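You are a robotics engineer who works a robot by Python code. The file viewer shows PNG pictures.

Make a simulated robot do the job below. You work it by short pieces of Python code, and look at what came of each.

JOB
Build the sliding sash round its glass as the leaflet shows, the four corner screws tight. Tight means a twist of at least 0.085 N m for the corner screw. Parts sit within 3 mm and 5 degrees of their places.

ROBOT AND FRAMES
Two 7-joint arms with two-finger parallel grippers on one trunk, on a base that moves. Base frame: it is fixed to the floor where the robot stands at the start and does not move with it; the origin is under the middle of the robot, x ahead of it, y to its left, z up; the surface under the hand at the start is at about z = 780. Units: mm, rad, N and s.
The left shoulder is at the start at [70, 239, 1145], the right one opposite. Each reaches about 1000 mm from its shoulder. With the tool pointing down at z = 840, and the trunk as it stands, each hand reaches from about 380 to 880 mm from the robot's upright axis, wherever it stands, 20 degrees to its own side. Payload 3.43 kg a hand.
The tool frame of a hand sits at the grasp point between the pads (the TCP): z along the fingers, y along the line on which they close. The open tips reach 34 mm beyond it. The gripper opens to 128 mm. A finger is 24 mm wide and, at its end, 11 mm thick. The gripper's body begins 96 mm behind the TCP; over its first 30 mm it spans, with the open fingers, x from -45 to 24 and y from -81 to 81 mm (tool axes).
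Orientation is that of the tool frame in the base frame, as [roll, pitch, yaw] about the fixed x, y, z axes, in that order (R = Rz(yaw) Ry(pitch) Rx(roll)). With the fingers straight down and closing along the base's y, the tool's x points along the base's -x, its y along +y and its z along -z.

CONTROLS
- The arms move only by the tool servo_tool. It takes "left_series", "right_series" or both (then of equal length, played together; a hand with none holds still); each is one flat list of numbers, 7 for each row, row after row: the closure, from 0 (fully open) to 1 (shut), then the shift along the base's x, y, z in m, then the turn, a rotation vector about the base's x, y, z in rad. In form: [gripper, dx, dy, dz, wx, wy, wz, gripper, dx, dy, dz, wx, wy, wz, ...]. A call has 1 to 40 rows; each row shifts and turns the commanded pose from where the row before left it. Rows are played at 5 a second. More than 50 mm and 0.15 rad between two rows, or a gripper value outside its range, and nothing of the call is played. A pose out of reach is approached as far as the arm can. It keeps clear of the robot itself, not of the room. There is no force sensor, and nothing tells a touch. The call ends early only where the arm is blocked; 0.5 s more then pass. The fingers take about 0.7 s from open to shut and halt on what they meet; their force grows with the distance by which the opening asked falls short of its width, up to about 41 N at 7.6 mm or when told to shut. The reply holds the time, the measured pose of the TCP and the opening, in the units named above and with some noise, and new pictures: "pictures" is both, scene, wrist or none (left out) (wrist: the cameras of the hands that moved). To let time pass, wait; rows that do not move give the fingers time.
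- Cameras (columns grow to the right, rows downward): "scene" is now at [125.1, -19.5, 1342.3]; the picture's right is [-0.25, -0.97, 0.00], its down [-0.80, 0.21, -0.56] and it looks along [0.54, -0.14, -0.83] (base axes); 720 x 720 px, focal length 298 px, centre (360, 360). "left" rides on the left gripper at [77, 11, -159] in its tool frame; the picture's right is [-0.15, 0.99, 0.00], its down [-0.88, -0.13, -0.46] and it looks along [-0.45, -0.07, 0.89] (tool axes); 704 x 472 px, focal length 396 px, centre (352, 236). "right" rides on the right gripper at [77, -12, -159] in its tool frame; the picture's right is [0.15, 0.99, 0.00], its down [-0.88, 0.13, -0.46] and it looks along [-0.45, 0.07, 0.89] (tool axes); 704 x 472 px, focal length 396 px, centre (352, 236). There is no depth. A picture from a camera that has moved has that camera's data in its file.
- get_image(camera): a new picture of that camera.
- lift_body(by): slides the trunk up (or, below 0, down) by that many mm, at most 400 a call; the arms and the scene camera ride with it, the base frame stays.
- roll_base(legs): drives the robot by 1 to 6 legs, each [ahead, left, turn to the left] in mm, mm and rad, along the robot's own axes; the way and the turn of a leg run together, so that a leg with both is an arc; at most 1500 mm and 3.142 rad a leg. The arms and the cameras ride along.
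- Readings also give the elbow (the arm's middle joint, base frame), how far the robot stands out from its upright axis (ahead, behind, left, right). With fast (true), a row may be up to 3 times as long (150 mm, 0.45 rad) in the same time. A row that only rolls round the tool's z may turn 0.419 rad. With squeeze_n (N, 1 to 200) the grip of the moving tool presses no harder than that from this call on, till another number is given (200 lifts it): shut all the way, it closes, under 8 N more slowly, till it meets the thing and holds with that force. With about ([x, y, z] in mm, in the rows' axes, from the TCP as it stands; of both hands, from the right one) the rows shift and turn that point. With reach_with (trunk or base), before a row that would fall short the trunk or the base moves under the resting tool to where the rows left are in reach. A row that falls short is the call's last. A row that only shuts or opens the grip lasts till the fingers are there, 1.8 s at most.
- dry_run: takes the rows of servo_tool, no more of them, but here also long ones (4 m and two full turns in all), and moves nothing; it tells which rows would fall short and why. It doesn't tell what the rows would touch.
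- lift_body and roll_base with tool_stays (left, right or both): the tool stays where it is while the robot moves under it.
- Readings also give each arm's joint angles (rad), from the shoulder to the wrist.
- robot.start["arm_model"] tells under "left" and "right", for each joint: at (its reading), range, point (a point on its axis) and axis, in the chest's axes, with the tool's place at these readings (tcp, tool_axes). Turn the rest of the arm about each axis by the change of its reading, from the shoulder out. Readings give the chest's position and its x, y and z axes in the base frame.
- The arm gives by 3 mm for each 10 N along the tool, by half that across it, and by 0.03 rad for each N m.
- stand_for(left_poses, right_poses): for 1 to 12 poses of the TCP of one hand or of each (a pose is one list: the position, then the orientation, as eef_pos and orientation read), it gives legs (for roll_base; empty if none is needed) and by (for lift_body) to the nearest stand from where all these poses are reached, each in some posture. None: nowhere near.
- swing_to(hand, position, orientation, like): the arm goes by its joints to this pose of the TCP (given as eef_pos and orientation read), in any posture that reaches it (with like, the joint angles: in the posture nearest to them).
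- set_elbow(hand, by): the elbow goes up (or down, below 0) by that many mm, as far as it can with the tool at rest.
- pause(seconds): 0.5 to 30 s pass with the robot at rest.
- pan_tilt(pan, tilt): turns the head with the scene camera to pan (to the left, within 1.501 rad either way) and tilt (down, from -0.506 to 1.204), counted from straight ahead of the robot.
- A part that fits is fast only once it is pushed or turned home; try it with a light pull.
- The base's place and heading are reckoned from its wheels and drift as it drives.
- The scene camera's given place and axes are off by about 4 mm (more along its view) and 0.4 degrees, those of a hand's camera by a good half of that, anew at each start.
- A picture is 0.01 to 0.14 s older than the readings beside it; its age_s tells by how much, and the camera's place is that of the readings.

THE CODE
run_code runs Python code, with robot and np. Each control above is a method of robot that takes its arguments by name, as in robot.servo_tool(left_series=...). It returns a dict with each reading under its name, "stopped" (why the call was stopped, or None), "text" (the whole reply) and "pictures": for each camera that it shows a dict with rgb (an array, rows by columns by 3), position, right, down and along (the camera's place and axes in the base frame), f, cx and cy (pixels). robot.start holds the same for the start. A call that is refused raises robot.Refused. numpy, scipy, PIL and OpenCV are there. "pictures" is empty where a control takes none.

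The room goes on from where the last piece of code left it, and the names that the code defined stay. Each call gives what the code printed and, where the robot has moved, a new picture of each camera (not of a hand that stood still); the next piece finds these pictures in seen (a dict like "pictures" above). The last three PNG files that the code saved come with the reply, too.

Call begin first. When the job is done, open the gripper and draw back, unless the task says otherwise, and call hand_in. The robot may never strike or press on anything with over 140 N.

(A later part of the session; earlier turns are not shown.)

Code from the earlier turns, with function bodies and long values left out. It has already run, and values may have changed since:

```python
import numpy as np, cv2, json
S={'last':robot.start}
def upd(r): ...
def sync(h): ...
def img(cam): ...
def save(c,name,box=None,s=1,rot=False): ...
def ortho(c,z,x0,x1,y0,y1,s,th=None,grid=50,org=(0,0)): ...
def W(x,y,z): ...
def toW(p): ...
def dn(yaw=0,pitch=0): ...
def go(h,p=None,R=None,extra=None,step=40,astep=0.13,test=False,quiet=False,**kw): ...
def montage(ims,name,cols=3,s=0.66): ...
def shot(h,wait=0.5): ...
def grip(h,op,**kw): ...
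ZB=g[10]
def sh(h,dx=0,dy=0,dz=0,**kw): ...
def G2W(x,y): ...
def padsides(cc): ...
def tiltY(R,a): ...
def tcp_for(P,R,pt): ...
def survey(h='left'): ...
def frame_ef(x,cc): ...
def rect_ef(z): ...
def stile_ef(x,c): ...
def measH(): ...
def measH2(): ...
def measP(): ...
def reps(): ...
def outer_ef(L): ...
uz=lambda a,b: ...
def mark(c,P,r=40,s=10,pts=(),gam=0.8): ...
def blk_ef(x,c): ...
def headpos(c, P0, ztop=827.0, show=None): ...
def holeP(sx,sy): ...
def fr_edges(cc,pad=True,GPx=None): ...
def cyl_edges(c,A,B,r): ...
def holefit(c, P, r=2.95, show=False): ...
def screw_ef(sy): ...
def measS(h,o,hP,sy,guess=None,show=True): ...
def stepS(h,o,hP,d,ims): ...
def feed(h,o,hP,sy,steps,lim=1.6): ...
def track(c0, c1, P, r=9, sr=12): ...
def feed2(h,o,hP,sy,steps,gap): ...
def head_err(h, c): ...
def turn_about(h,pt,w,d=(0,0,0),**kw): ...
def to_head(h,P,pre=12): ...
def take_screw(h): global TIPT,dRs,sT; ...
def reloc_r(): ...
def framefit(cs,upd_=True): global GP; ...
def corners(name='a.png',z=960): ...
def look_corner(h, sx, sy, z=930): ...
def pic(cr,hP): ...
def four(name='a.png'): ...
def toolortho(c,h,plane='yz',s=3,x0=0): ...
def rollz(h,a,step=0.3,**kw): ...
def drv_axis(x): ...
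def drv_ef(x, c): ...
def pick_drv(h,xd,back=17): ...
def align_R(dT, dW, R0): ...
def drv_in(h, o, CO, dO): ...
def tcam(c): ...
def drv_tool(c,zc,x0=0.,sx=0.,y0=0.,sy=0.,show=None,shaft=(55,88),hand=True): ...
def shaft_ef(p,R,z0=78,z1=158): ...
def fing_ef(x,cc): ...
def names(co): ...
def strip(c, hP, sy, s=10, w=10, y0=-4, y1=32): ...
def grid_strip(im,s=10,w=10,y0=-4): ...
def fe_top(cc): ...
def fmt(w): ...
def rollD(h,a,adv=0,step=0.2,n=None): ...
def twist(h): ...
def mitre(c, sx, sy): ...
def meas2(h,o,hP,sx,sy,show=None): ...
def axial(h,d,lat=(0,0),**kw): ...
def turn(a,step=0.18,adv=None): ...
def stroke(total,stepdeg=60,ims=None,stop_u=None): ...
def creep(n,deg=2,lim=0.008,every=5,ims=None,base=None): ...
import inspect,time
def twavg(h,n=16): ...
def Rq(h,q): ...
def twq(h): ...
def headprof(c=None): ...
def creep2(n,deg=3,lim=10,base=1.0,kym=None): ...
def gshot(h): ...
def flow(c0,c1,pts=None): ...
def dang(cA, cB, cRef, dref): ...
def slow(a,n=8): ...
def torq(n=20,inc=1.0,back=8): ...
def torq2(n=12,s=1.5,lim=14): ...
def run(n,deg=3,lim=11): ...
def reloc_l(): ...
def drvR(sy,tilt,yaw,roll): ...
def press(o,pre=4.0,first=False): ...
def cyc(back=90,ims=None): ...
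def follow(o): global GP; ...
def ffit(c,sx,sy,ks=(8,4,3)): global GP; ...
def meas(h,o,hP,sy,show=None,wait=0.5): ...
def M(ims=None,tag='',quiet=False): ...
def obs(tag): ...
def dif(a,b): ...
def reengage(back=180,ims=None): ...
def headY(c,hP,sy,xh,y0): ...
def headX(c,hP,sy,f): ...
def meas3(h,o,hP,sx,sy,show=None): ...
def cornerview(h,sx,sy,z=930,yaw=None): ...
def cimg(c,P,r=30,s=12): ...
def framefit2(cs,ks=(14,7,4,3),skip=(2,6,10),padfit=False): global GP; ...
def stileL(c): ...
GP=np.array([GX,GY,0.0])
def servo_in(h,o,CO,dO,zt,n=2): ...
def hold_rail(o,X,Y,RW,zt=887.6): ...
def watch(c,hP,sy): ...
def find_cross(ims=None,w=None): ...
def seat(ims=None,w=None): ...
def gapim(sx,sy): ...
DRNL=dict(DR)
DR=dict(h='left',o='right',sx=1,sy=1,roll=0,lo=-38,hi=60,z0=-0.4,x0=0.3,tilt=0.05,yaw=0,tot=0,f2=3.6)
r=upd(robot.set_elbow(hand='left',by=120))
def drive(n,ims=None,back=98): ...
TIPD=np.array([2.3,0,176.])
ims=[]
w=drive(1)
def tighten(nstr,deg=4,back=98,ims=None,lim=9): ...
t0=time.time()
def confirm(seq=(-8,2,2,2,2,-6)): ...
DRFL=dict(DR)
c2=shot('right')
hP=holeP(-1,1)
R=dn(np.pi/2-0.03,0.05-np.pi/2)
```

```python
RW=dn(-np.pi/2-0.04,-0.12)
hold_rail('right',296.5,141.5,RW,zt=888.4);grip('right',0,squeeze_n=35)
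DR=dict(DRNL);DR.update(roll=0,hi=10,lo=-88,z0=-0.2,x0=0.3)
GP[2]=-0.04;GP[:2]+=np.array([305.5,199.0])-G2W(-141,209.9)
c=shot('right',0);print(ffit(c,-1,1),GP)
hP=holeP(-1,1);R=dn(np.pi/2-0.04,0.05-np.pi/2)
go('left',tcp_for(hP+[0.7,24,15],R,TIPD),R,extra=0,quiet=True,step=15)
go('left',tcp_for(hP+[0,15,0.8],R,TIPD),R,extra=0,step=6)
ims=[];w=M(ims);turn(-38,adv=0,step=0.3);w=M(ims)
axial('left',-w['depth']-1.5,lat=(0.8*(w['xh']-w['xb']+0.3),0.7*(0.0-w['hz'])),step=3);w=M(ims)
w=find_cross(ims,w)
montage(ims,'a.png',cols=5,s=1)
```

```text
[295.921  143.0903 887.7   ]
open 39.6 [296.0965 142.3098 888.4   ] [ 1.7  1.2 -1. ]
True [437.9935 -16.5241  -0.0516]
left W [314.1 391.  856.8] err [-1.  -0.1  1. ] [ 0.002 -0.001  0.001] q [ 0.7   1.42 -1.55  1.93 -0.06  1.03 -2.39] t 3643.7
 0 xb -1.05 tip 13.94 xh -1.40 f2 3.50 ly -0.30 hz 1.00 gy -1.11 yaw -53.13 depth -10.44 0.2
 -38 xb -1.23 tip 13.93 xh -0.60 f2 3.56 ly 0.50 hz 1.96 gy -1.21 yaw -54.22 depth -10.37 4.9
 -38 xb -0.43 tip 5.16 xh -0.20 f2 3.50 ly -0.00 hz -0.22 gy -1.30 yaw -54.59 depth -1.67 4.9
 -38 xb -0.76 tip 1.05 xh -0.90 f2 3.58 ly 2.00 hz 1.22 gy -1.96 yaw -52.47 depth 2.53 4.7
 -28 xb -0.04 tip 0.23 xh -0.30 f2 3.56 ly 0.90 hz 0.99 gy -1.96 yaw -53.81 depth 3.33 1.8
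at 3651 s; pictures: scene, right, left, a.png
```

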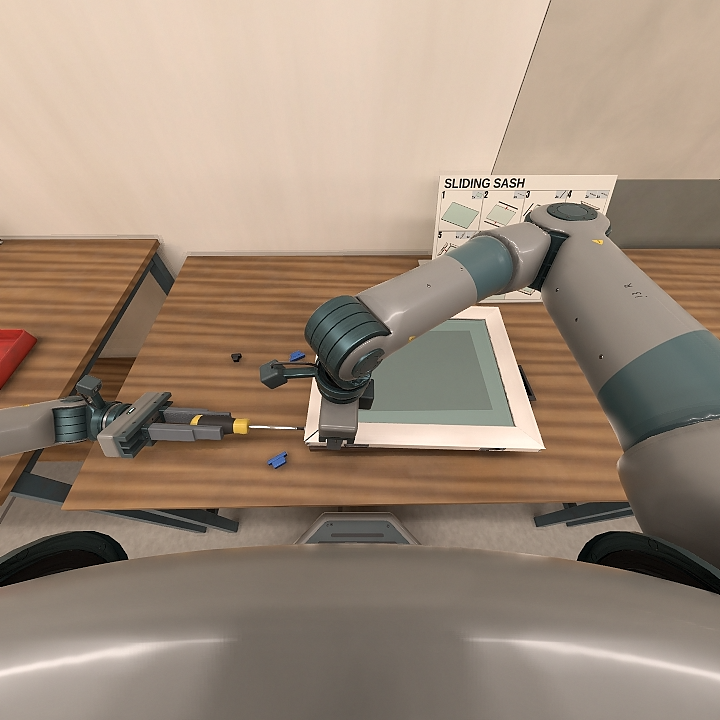

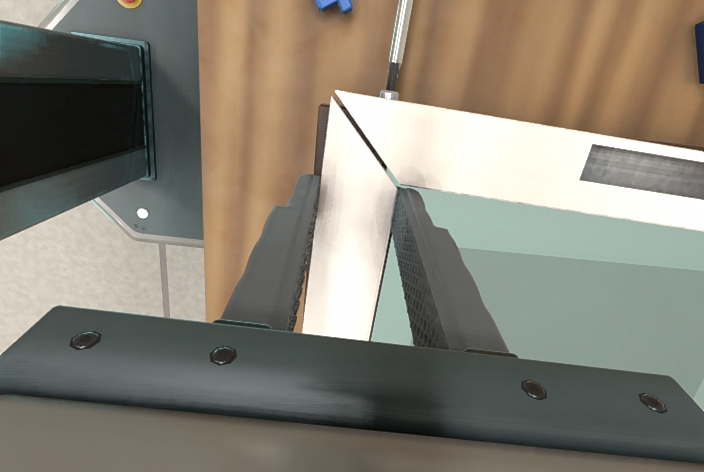

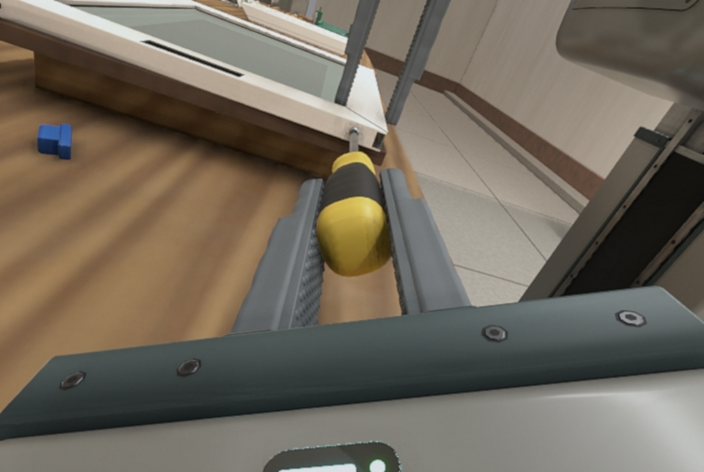

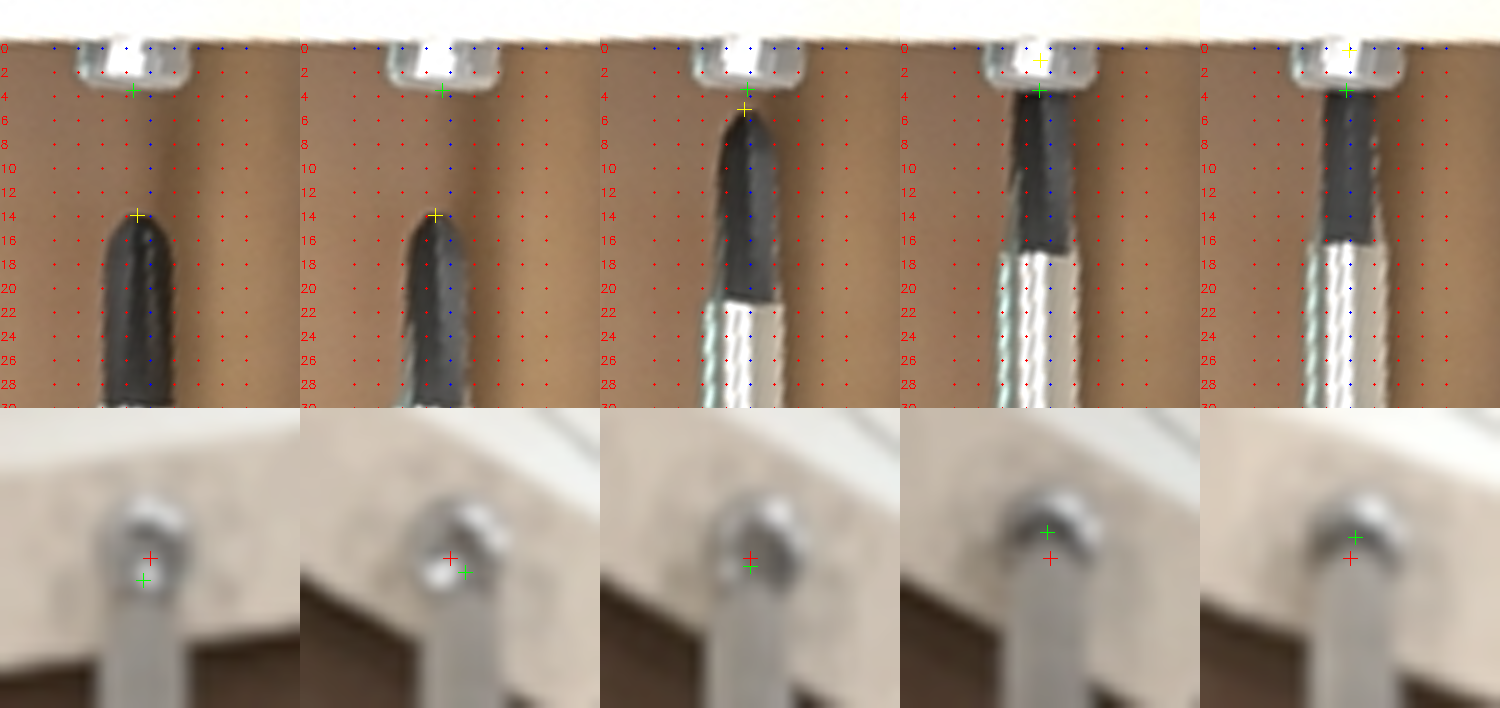

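```python
TIPD=np.array([1.5,0,176.]);DR['z0']=0.0
t0=time.time();ims=[];gi=[gapim(-1,1)]
for k in range(4):
    st=tighten(1,ims=ims);gi.append(gapim(-1,1))
    if st: break
print(time.time()-t0);montage(gi,'a.png',cols=3,s=1.2)
```

```text
1356 [-2, -1, -3, 2, 1, -1, 0, 3, -3, -2] 28.2
 end 10 xb -1.14 tip 0.22 xh -1.40 f2 3.50 ly 0.80 hz -0.13 gy -2.90 yaw -60.86 depth 3.28 -0.3
 in  -88 xb 0.61 tip 0.23 xh 0.60 f2 3.56 ly 1.70 hz 0.05 gy -2.82 yaw -64.47 depth 3.33 2.1
    1446 [1, 2, 0, -2, 0, -1, -3, -3, 4, 5, 3, 2, -1, -2, -3, 2, -1, -4, -6, 3, 3, 2, 3, 2, -3] 28.2
 end 10 xb 0.60 tip 0.20 xh 0.40 f2 3.56 ly 0.20 hz -0.18 gy -3.33 yaw -63.68 depth 3.36 0.0
 in  -88 xb 1.03 tip 0.19 xh 0.60 f2 3.53 ly 2.30 hz 0.08 gy -2.85 yaw -58.62 depth 3.34 5.1
    1536 [-1, -1, -2, -2, 0, -2, -3, -1, 2, 2, -2, -1, -2, -2, -4, 5, 4, 1, -2, -3, 2, -2, -2, 0, -4] 28.2
 end 10 xb -0.15 tip 0.01 xh -0.20 f2 3.34 ly 2.80 hz 0.04 gy -1.86 yaw -53.22 depth 3.33 -1.4
 in  -88 xb 0.34 tip 0.15 xh 0.00 f2 3.56 ly 3.50 hz 0.35 gy -1.76 yaw -52.79 depth 3.41 6.0
    1626 [6, -4, 1, 2, -2, -2, -1, -2, -3, 0, 0, -3, 4, 1, -3, -1, -1, -2, -2, -4, -4, -1, -2, -3, -5] 28.2
 end 10 xb 0.60 tip 0.03 xh 0.50 f2 3.39 ly 2.90 hz -0.17 gy -1.54 yaw -49.55 depth 3.36 -3.8
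332.9333131313324
at 3727 s; pictures: scene, left, a.png
```

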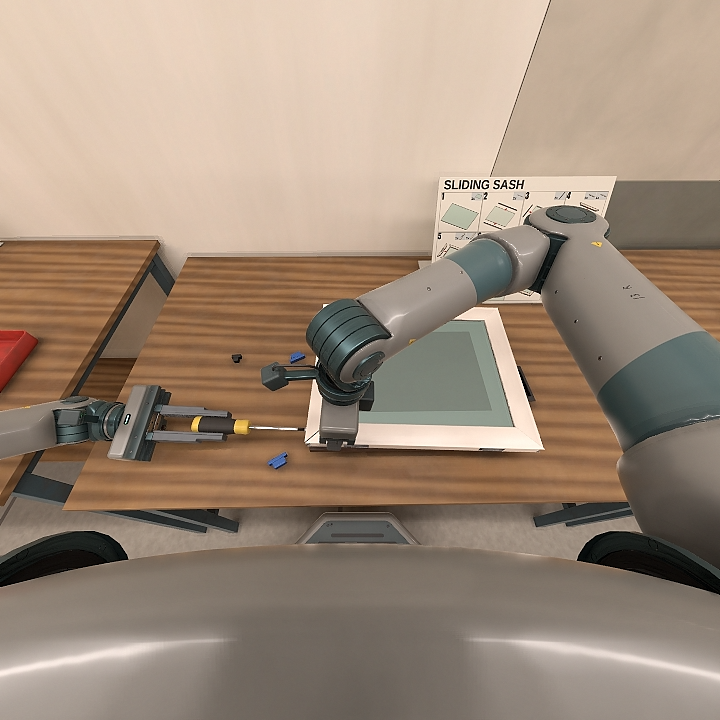

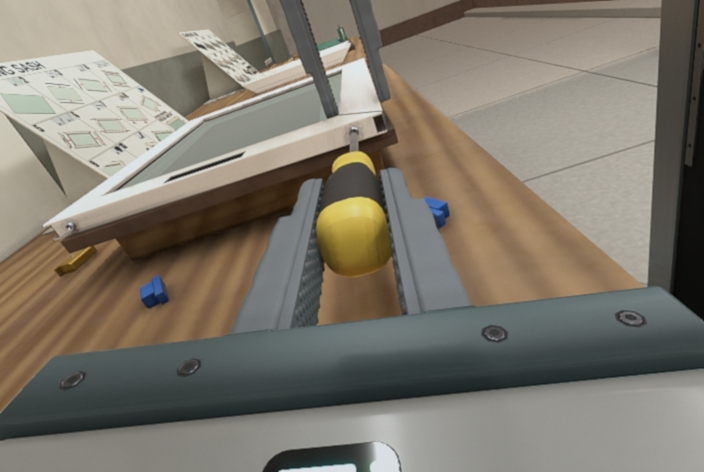

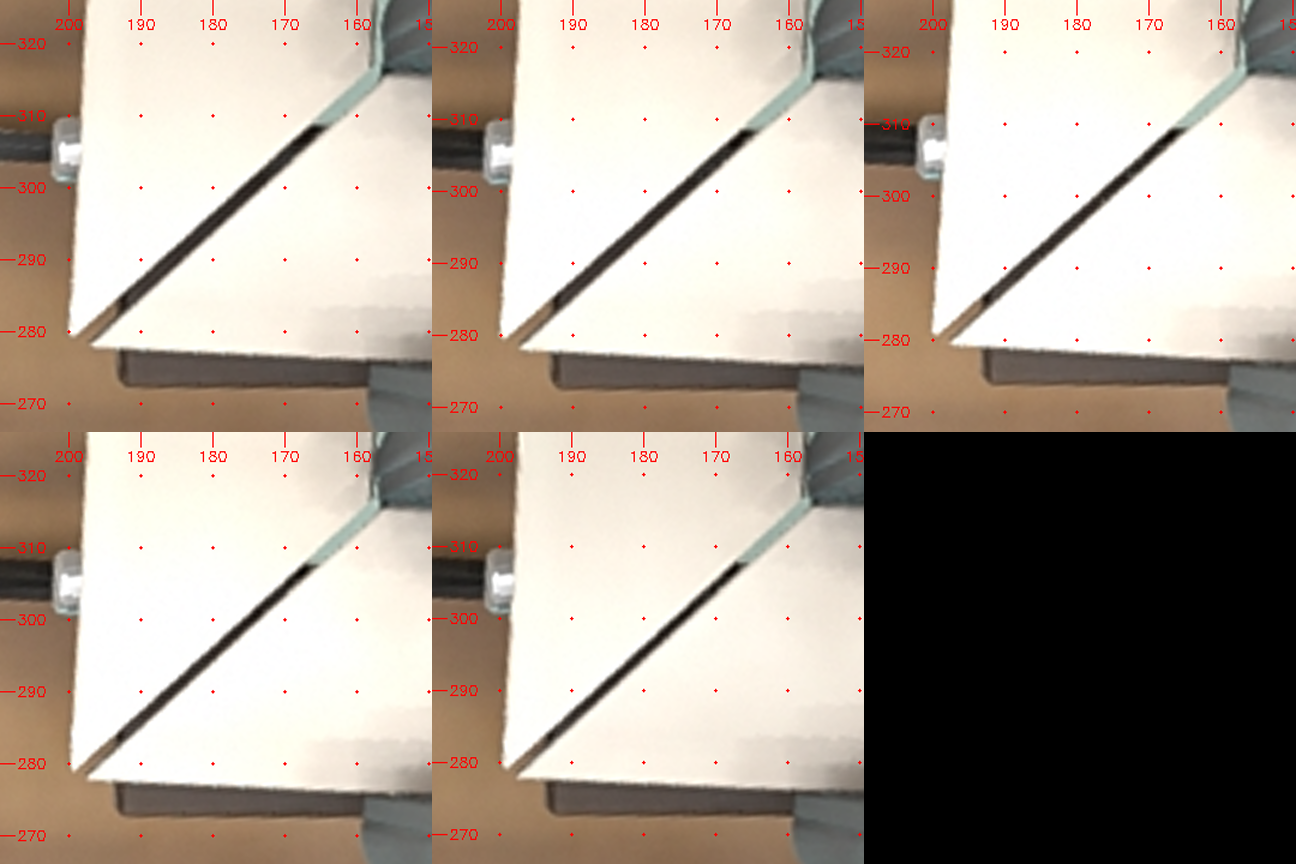

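```python
t0=time.time();ims=[];gi=[]
for k in range(6):
    st=tighten(1,ims=ims);gi.append(gapim(-1,1))
    if st: break
print(time.time()-t0);montage(gi,'a.png',cols=3,s=1.2)
save(img('scene'),'b.png',box=(290,290,560,465),s=5)
```

```text
in  -88 xb -0.18 tip -0.02 xh -0.10 f2 3.37 ly 3.60 hz 0.23 gy -1.67 yaw -50.58 depth 3.39 6.1
    1716 [3, -4, 1, -7, -4, -2, -7, 1, -6, -4, 4, -4, -3, -5, -5, -8, 2, -1, -5, -4, -2, -6, -5, -3, -1] 28.2
 end 10 xb 0.47 tip -0.07 xh 0.40 f2 3.41 ly 4.50 hz -0.53 gy -1.73 yaw -47.65 depth 3.48 -0.9
 in  -88 xb 0.52 tip -0.19 xh 0.00 f2 3.21 ly 5.60 hz 0.01 gy -1.27 yaw -51.23 depth 3.40 -0.8
    1806 [-5, -4, -4, -1, -2, -2, -7, -4, -4, -6, -2, -6, -3, -4, -4, -5, -4, -1, -4, 0, -8, -3, -4, -2, -5] 28.2
 end 10 xb 0.28 tip -0.23 xh 0.20 f2 3.20 ly 4.20 hz -0.68 gy -1.65 yaw -48.38 depth 3.43 -5.0
 in  -88 xb 0.89 tip -0.11 xh 0.20 f2 3.29 ly 5.50 hz 0.04 gy -1.17 yaw -48.68 depth 3.40 6.4
    1896 [4, -2, -3, -9, -4, -6, -11, -5, -9, -3, -9, -6, -2, -10, -8, -6, 0, -5, -9, -5, -2, -6, -4, -9, -6] 28.2
 end 10 xb 0.69 tip -0.18 xh 0.10 f2 3.30 ly 4.30 hz -0.68 gy -1.79 yaw -49.22 depth 3.48 -3.6
 in  -88 xb 1.05 tip -0.12 xh 0.60 f2 3.33 ly 6.60 hz -0.07 gy -1.02 yaw -46.40 depth 3.45 1.2
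    1944 [-1, -3, -5, -3, -5, -7, -6, -6, -6, -6, -5, -6, -2, -4] 28.6
 end -32 xb -0.05 tip -0.13 xh 0.00 f2 3.36 ly 5.40 hz -0.21 gy -1.41 yaw -45.98 depth 3.49 -0.4
STALL?
376.7005763053894
at 3807 s; pictures: scene, left, a.png, b.png
```

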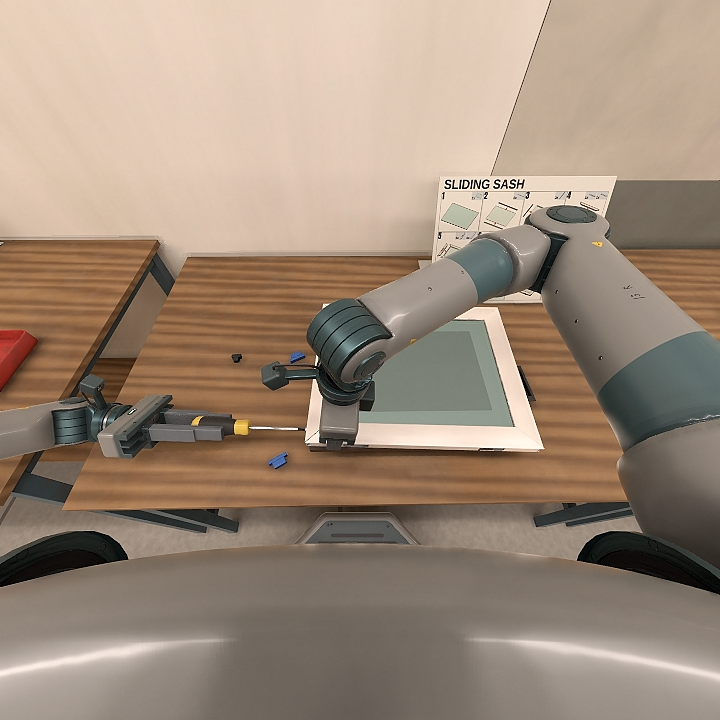

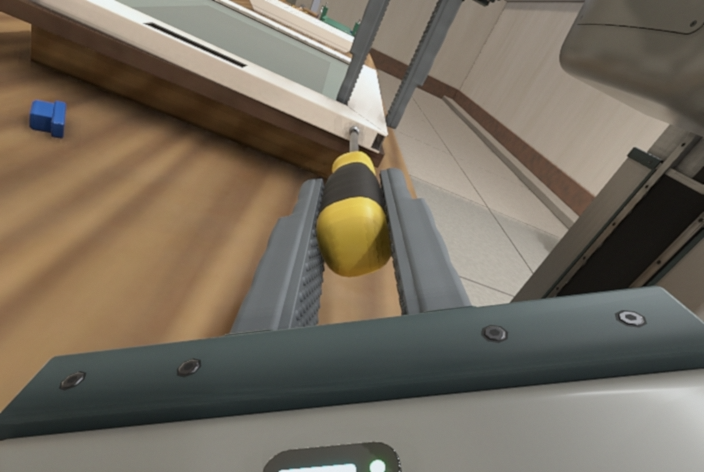

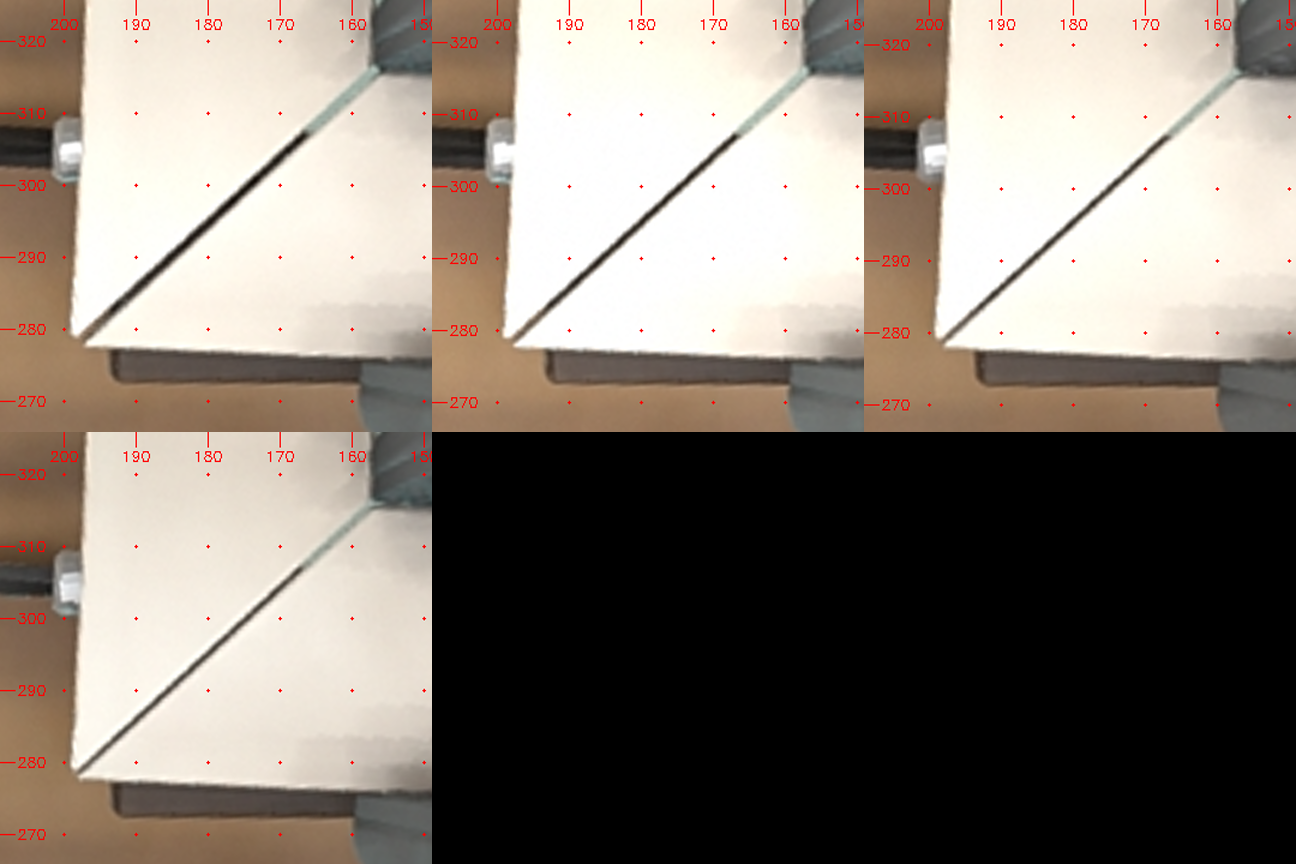

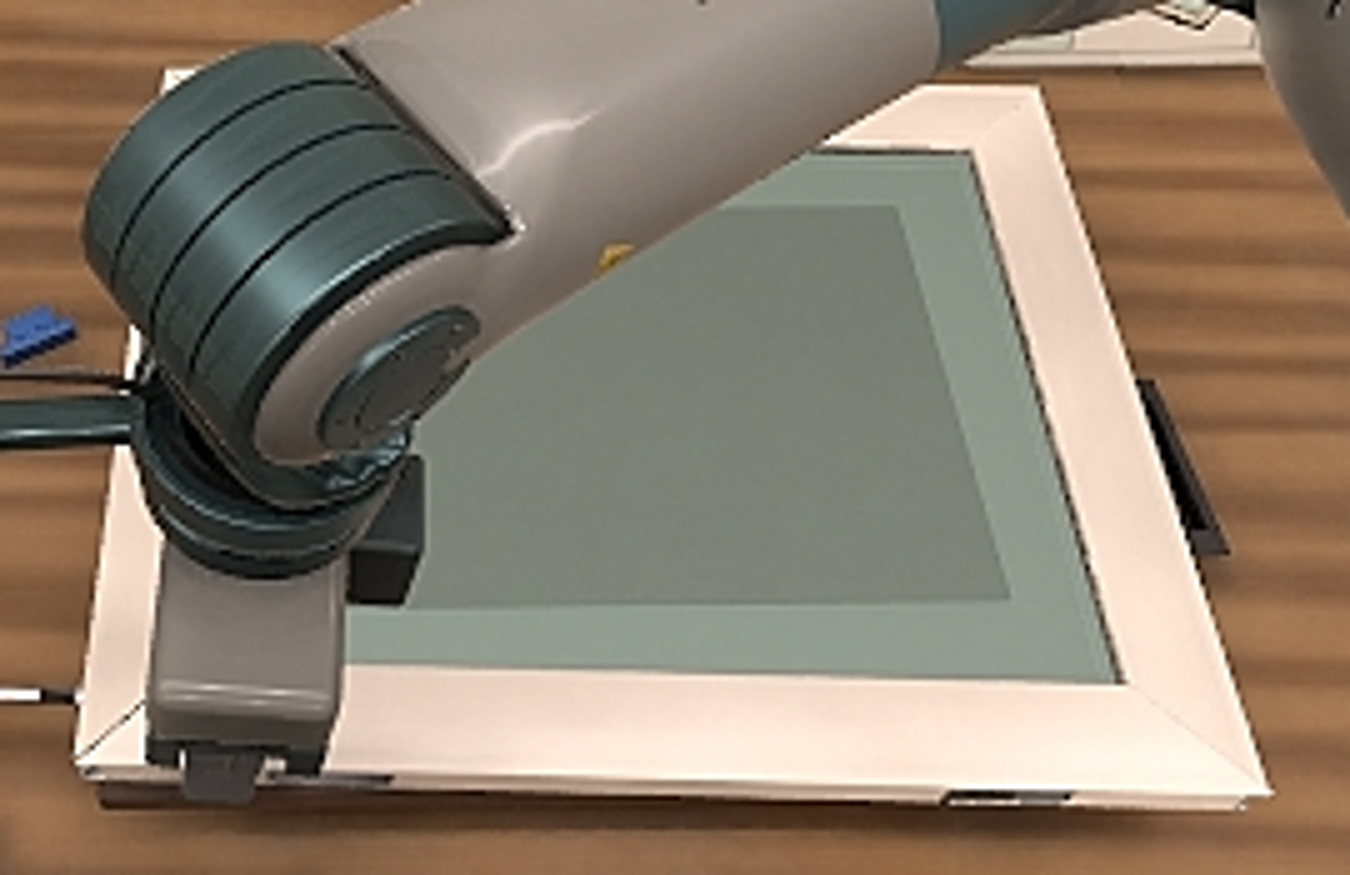

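```python
def tighten(nstr,deg=4,back=98,ims=None,lim=10):
    h=DR['h']
    for s_ in range(nstr):
        if DR['roll']+0.5>DR['hi']:
            w=reengage(back);DR['tot']-=8
        L=[];op=S['last'][h+'_opening'];st=False;t_in=twist(h)[2]*1000
        while DR['roll']<DR['hi']-0.01:
            a=min(deg,DR['hi']-DR['roll']);turn(a,adv=0);DR['tot']+=a;L.append(twist(h)[2]*1000)
            ref=np.median(L[-9:-1]) if len(L)>3 else t_in-5
            if ref-L[-1]>lim or S['last'][h+'_opening']>29.1: st=True;break
        print('   ',DR['tot'],np.round(L).astype(int).tolist(),S['last'][h+'_opening']);w=M(ims,' end')
        if st: print('STALL?');return True
        assert w['depth']>2.8
    return False
t0=time.time();ims=[];gi=[]
for k in range(5):
    st=tighten(1,ims=ims);gi.append(gapim(-1,1))
    if st: break
print(time.time()-t0);montage(gi,'a.png',cols=3,s=1.2)
```

```text
1986 [0, -4, -4, -8, -5, -6, -4, -7, -4, -2, -6] 28.6
 end 10 xb 1.02 tip -0.07 xh 0.40 f2 3.42 ly 5.20 hz -0.67 gy -1.32 yaw -43.74 depth 3.49 -3.2
 in  -88 xb -0.21 tip -0.10 xh -0.30 f2 3.38 ly 6.90 hz -0.07 gy -1.17 yaw -48.55 depth 3.48 0.0
    1994 [1, -6, -4, -16] 28.6
 end -72 xb -0.04 tip -0.15 xh 0.10 f2 3.38 ly 6.70 hz -0.03 gy -1.28 yaw -46.38 depth 3.52 -13.9
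STALL?
70.76344847679138
at 3823 s; pictures: scene, left, a.png
```

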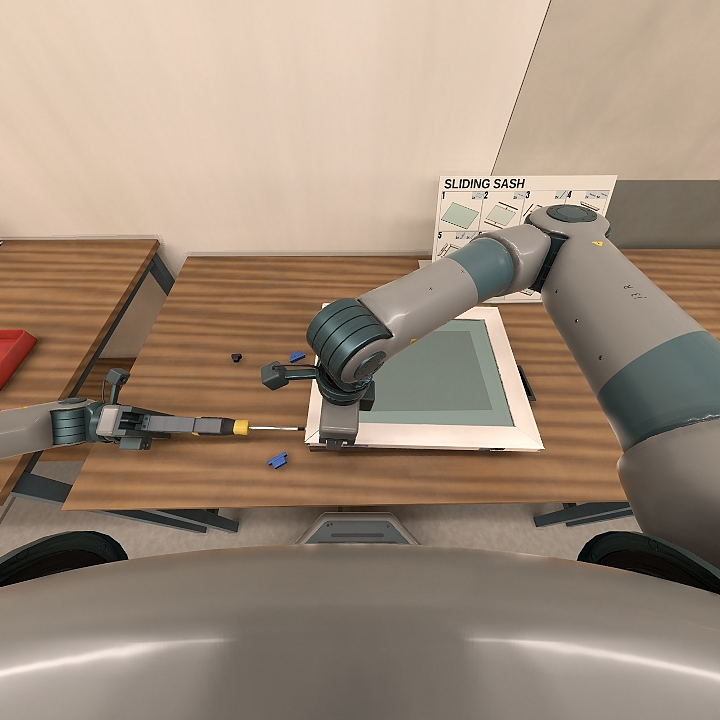

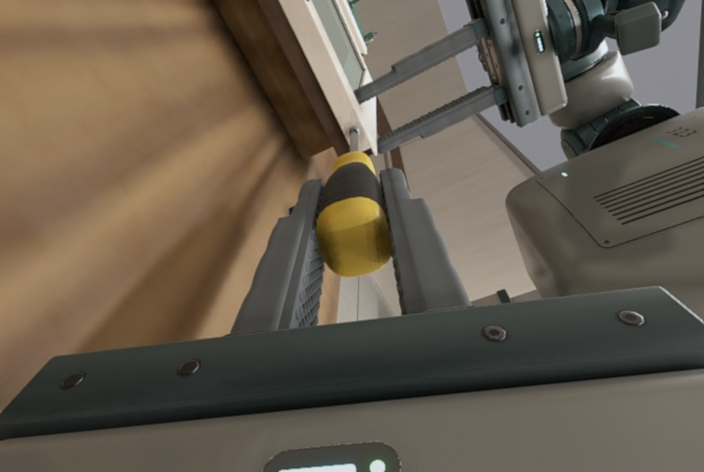

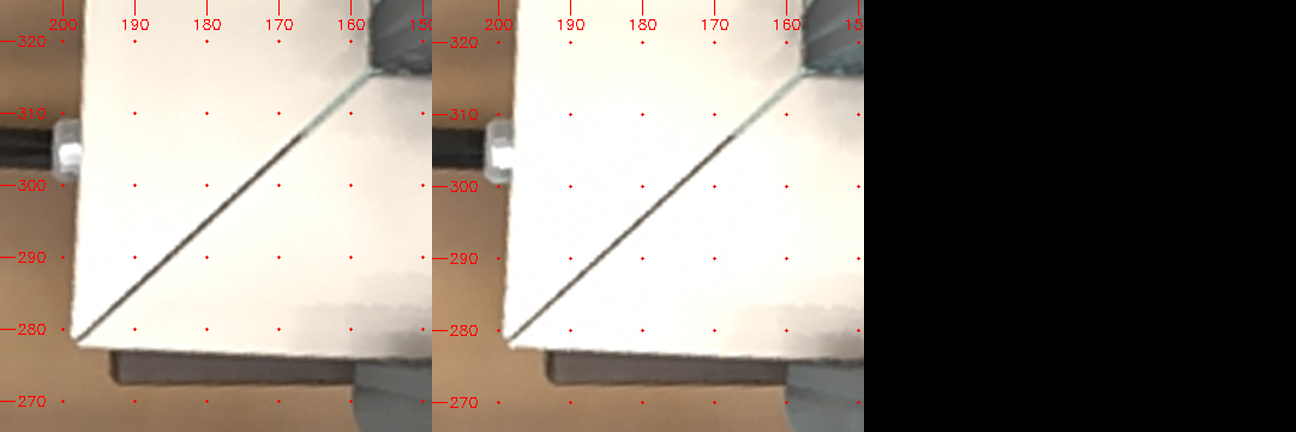

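```python
confirm((-8,2,2,2,2,1.5,1,-7));w=M();save(gapim(-1,1),'a.png',s=2)
```

```text
[(-80, 8, 28.6), (-78, -1, 28.6), (-76, 0, 28.6), (-74, -7, 28.6), (-72, -18, 28.6), (-70.5, -25, 28.6), (-69.5, -26, 28.6), (-76.5, 6, 28.6)]
 -76.5 xb 0.42 tip 0.35 xh 0.50 f2 3.72 ly 6.30 hz 0.04 gy -1.60 yaw -43.84 depth 3.37 1.6
at 3828 s; pictures: scene, left, a.png
```

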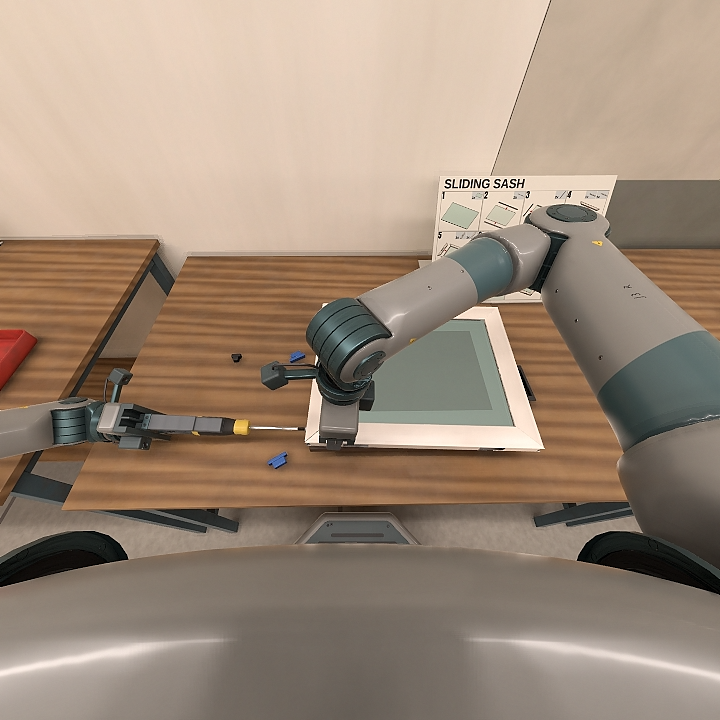

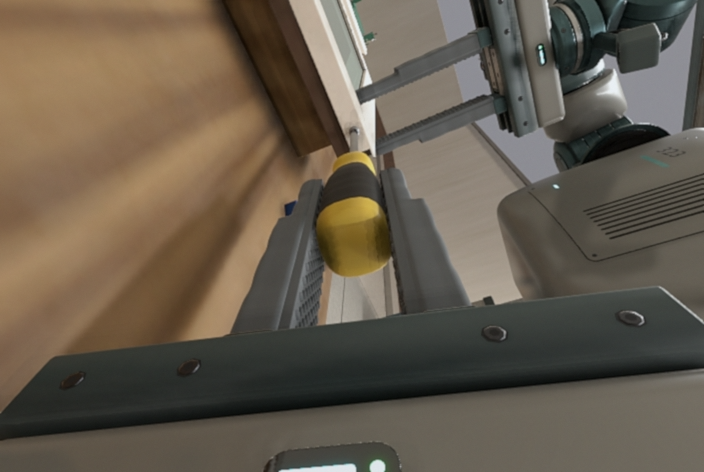

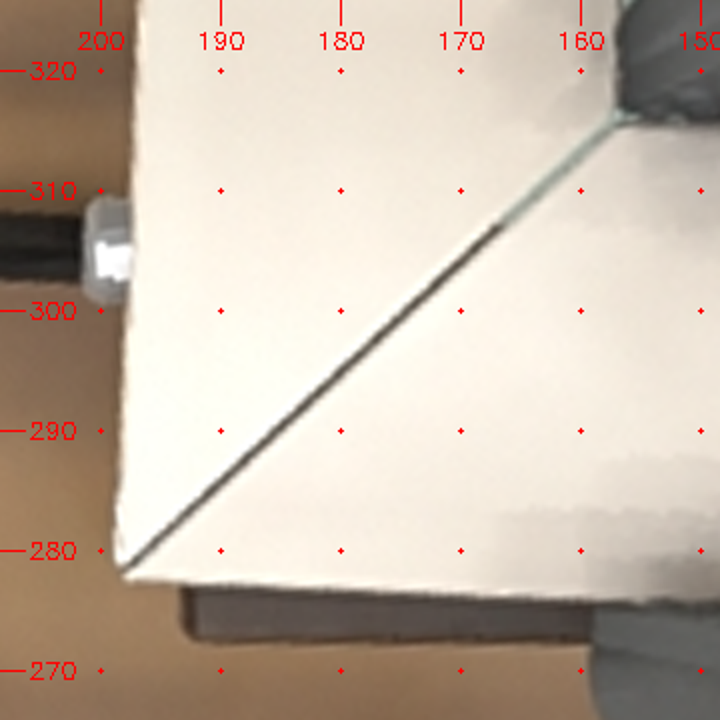

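```python
DRNL=dict(DR);GPNL=GP.copy()
def leave():
    h,o=DR['h'],DR['o']
    axial(h,-8,step=4);axial(h,-25,step=12);turn(-DR['roll'],adv=0,step=0.3);sh(h,0,0,50,quiet=True);sync(h)
    grip(o,56,squeeze_n=200);sh(o,0,-6*DR['sy'],45,quiet=True,step=15)
leave()
go('right',W(*G2W(150.5,135),930),dn(-np.pi/2,-0.12),extra=0);c2=shot('right')
hP=holeP(1,1);R=dn(np.pi/2-0.025,0.05-np.pi/2)
go('left',tcp_for(hP+[0,50,50],R,TIPD),R,extra=0);print(toW(S['last']['left_elbow']))
save(ortho(c2,ZB+18,530,650,100,230,7,grid=10),'a.png')
bs=[shot('right',0.5) for i in range(6)]
g=[cv2.cvtColor(c['rgb'],cv2.COLOR_RGB2GRAY).astype(float) for c in bs];g=[x/x[20:60,480:700].mean()*100 for x in g]
save(np.clip(np.std(g,0)*6,0,255).astype(np.uint8)[:330],'b.png',s=2)
```

```text
right W [596.  110.4 929.5] err [ 2.4  0.1 -0.5] [-0.004  0.011  0.002] q [ 1.51  0.28 -1.5   1.55 -1.59  1.51 -0.33] t 3836.0
left W [592.6 412.  906.4] err [0.8 0.7 0.6] [ 0.    -0.002 -0.002] q [ 1.04  0.99 -1.41  1.18 -0.14  1.37 -1.94] t 3838.4
[ 282.5188  682.7927 1046.3   ]
at 3841 s; pictures: scene, right, left, a.png, b.png
```

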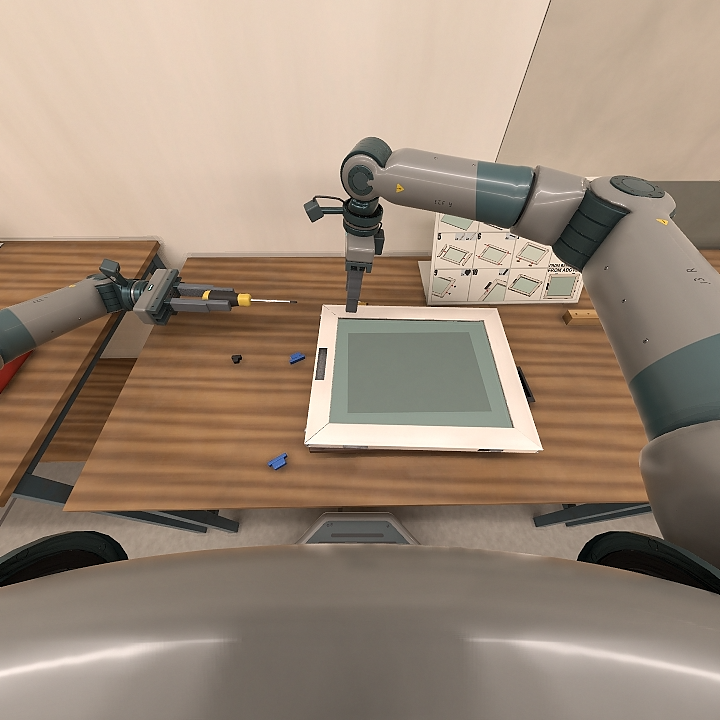

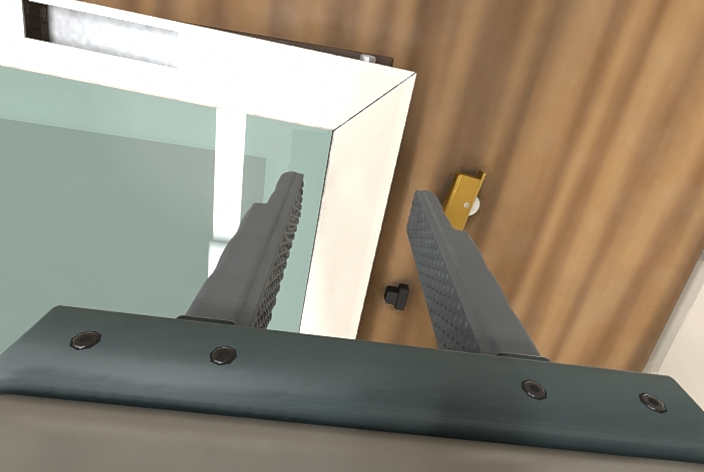

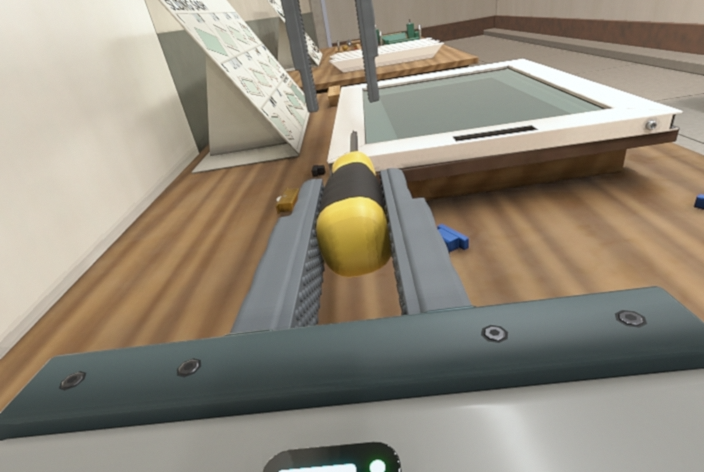

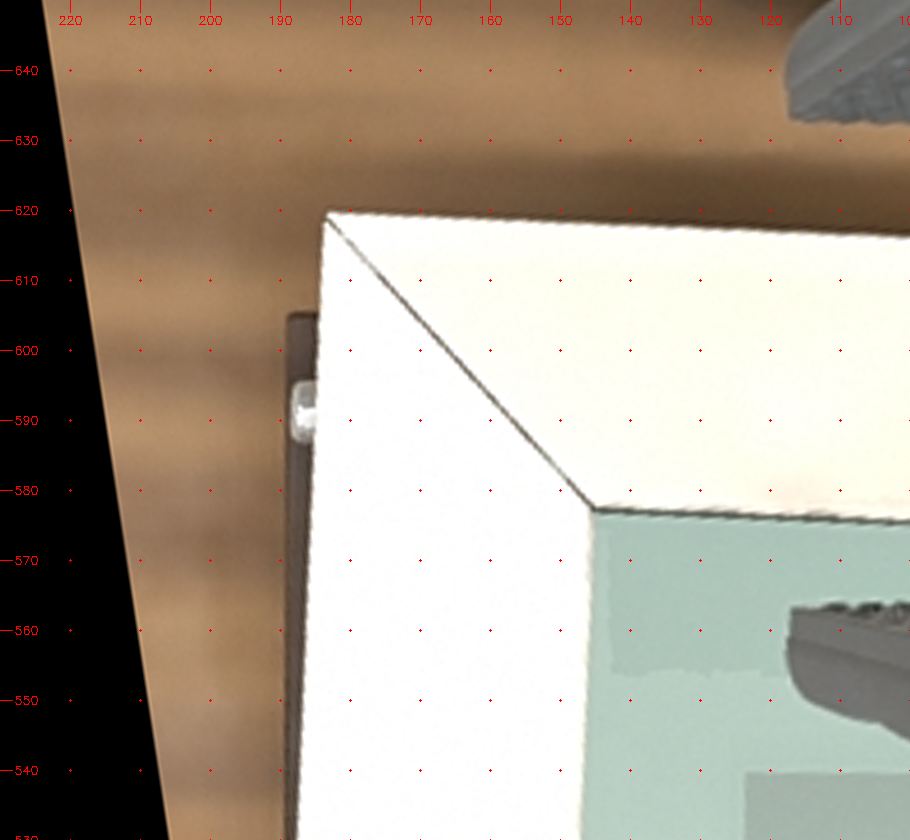

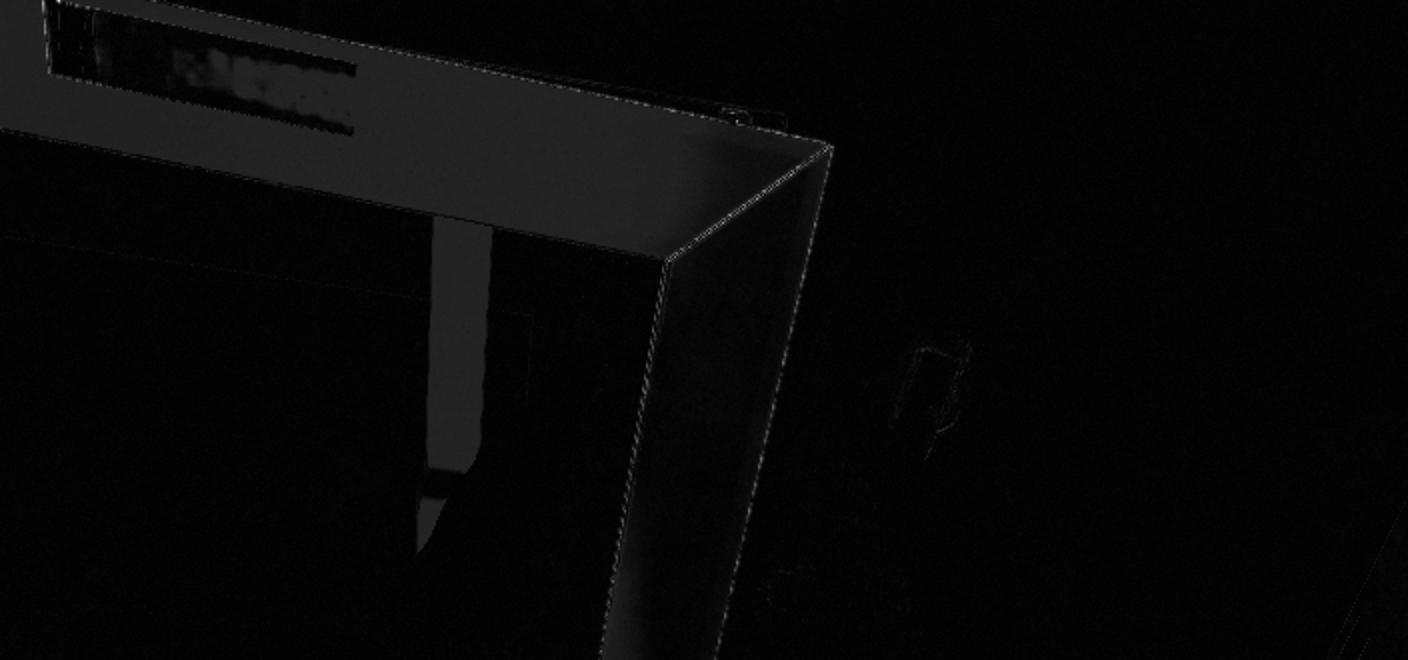

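```python
RW=dn(-np.pi/2-0.043,-0.12)
hold_rail('right',596.8,129.5,RW,zt=888.4);grip('right',0,squeeze_n=35)
DR=dict(DRFL);DR.update(roll=0,z0=0.0)
GP[2]=-0.043;GP[:2]+=np.array([591.2,184.8])-G2W(141,209.9)
c=shot('right',0);print(ffit(c,1,1),GP)
hP=holeP(1,1);R=dn(np.pi/2-0.04,0.05-np.pi/2)
go('left',tcp_for(hP+[0.7,24,15],R,TIPD),R,extra=0,quiet=True,step=15)
go('left',tcp_for(hP+[0,14,0.8],R,TIPD),R,extra=0,step=6)
ims=[];turn(-70,adv=0,step=0.3);w=M(ims)
w=seat(ims,w)
L=[]
for i in range(12):
    turn(2,adv=0);L.append((DR['roll'],round(twist('left')[2]*1000)))
    if L[0][1]-L[-1][1]>14: break
print(L);montage(ims,'a.png',cols=4,s=1)
```

```text
[597.8478 129.0722 889.2   ]
open 39.5 [598.238  129.1599 889.3   ] [ 3.4  0.  -1.2]
True [441.3074 -19.2792  -0.0393]
left W [599.5 375.5 856.3] err [ 2.1  0.9 -0.3] [ 0.002 -0.002  0.007] q [ 0.98  0.89 -1.4   1.11 -0.17  1.35 -2.  ] t 3848.1
 -70 xb 2.13 tip 11.16 xh 2.00 f2 3.41 ly 0.70 hz -0.36 gy -2.85 yaw -39.86 depth -7.75 0.4
 in  -70 xb 0.91 tip -0.18 xh 0.50 f2 3.33 ly 1.20 hz 0.12 gy -2.89 yaw -39.01 depth 3.52 1.2
[(-68, -1), (-66, 2), (-64, 0), (-62, -5), (-60, -10), (-58, -18)]
at 3856 s; pictures: scene, right, left, a.png
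```

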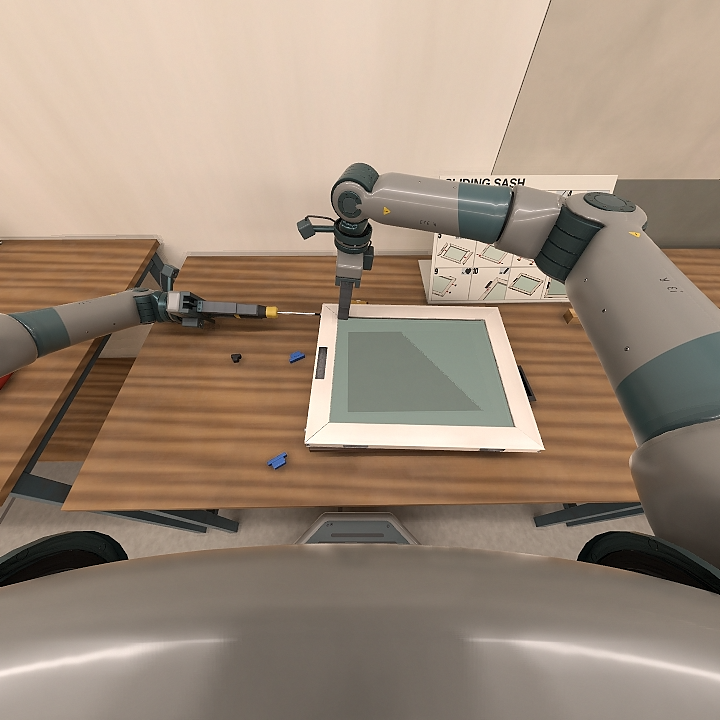

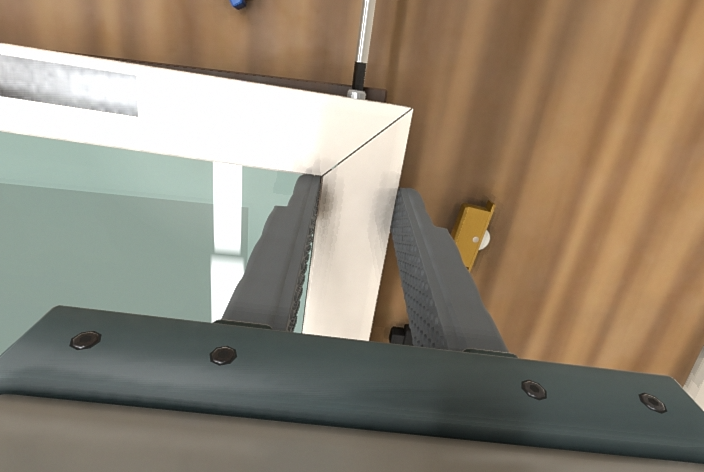

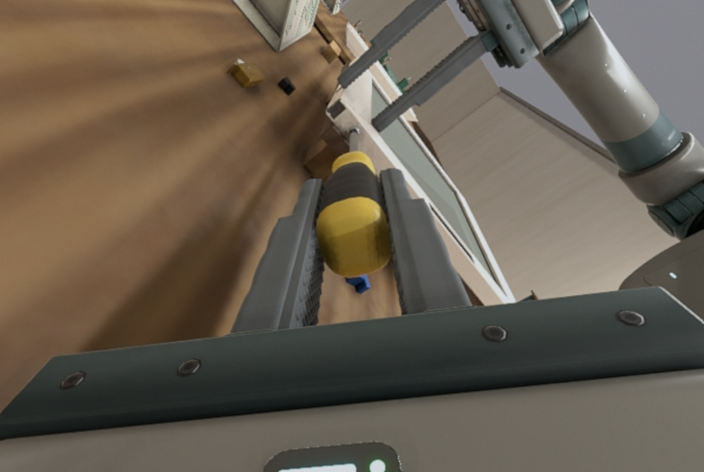

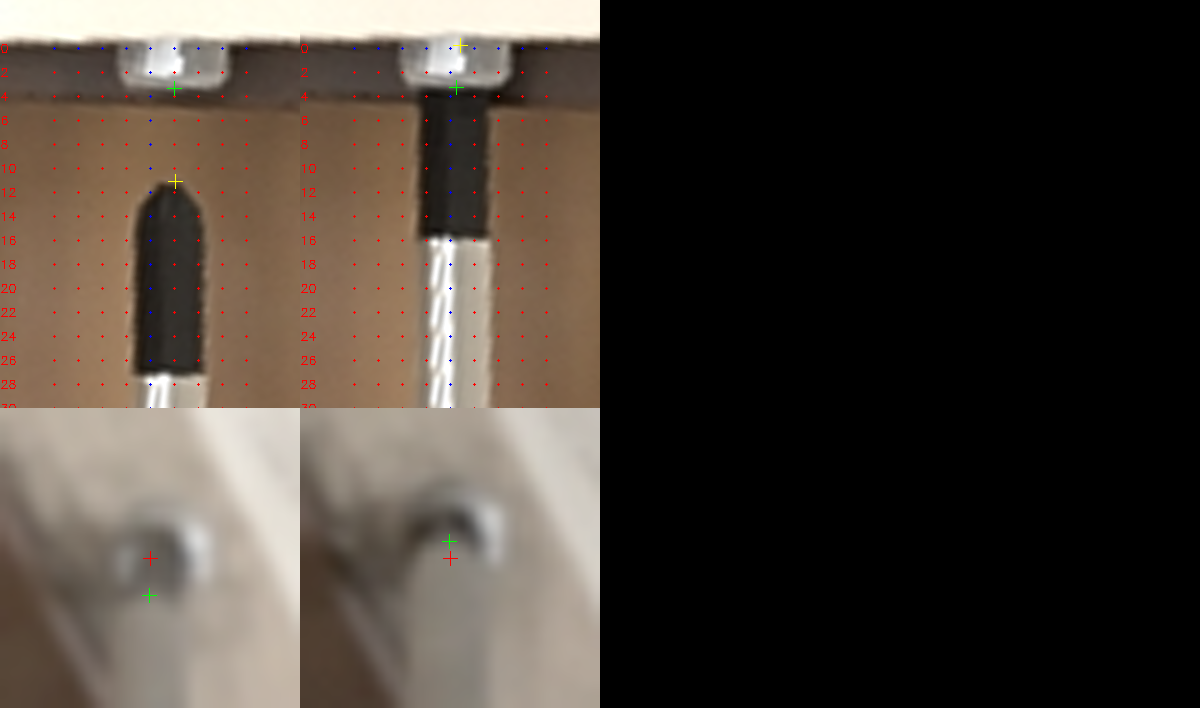

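```python
turn(-7,adv=0);leave();sh('left',-100,20,60,quiet=True)
ims={};CC={}
for sx in (1,-1):
    P=G2W(145*sx,-185);go('right',W(P[0]+(25 if sx<0 else -10),P[1]-45,935),dn(-np.pi/2,-0.15),extra=0,quiet=True);CC[sx]=shot('right')
montage([cimg(CC[1],G2W(150,-190)),cimg(CC[-1],G2W(-150,-190))],'a.png',cols=2,s=1)
```

```text
at 3870 s; pictures: scene, right, left, a.png
```

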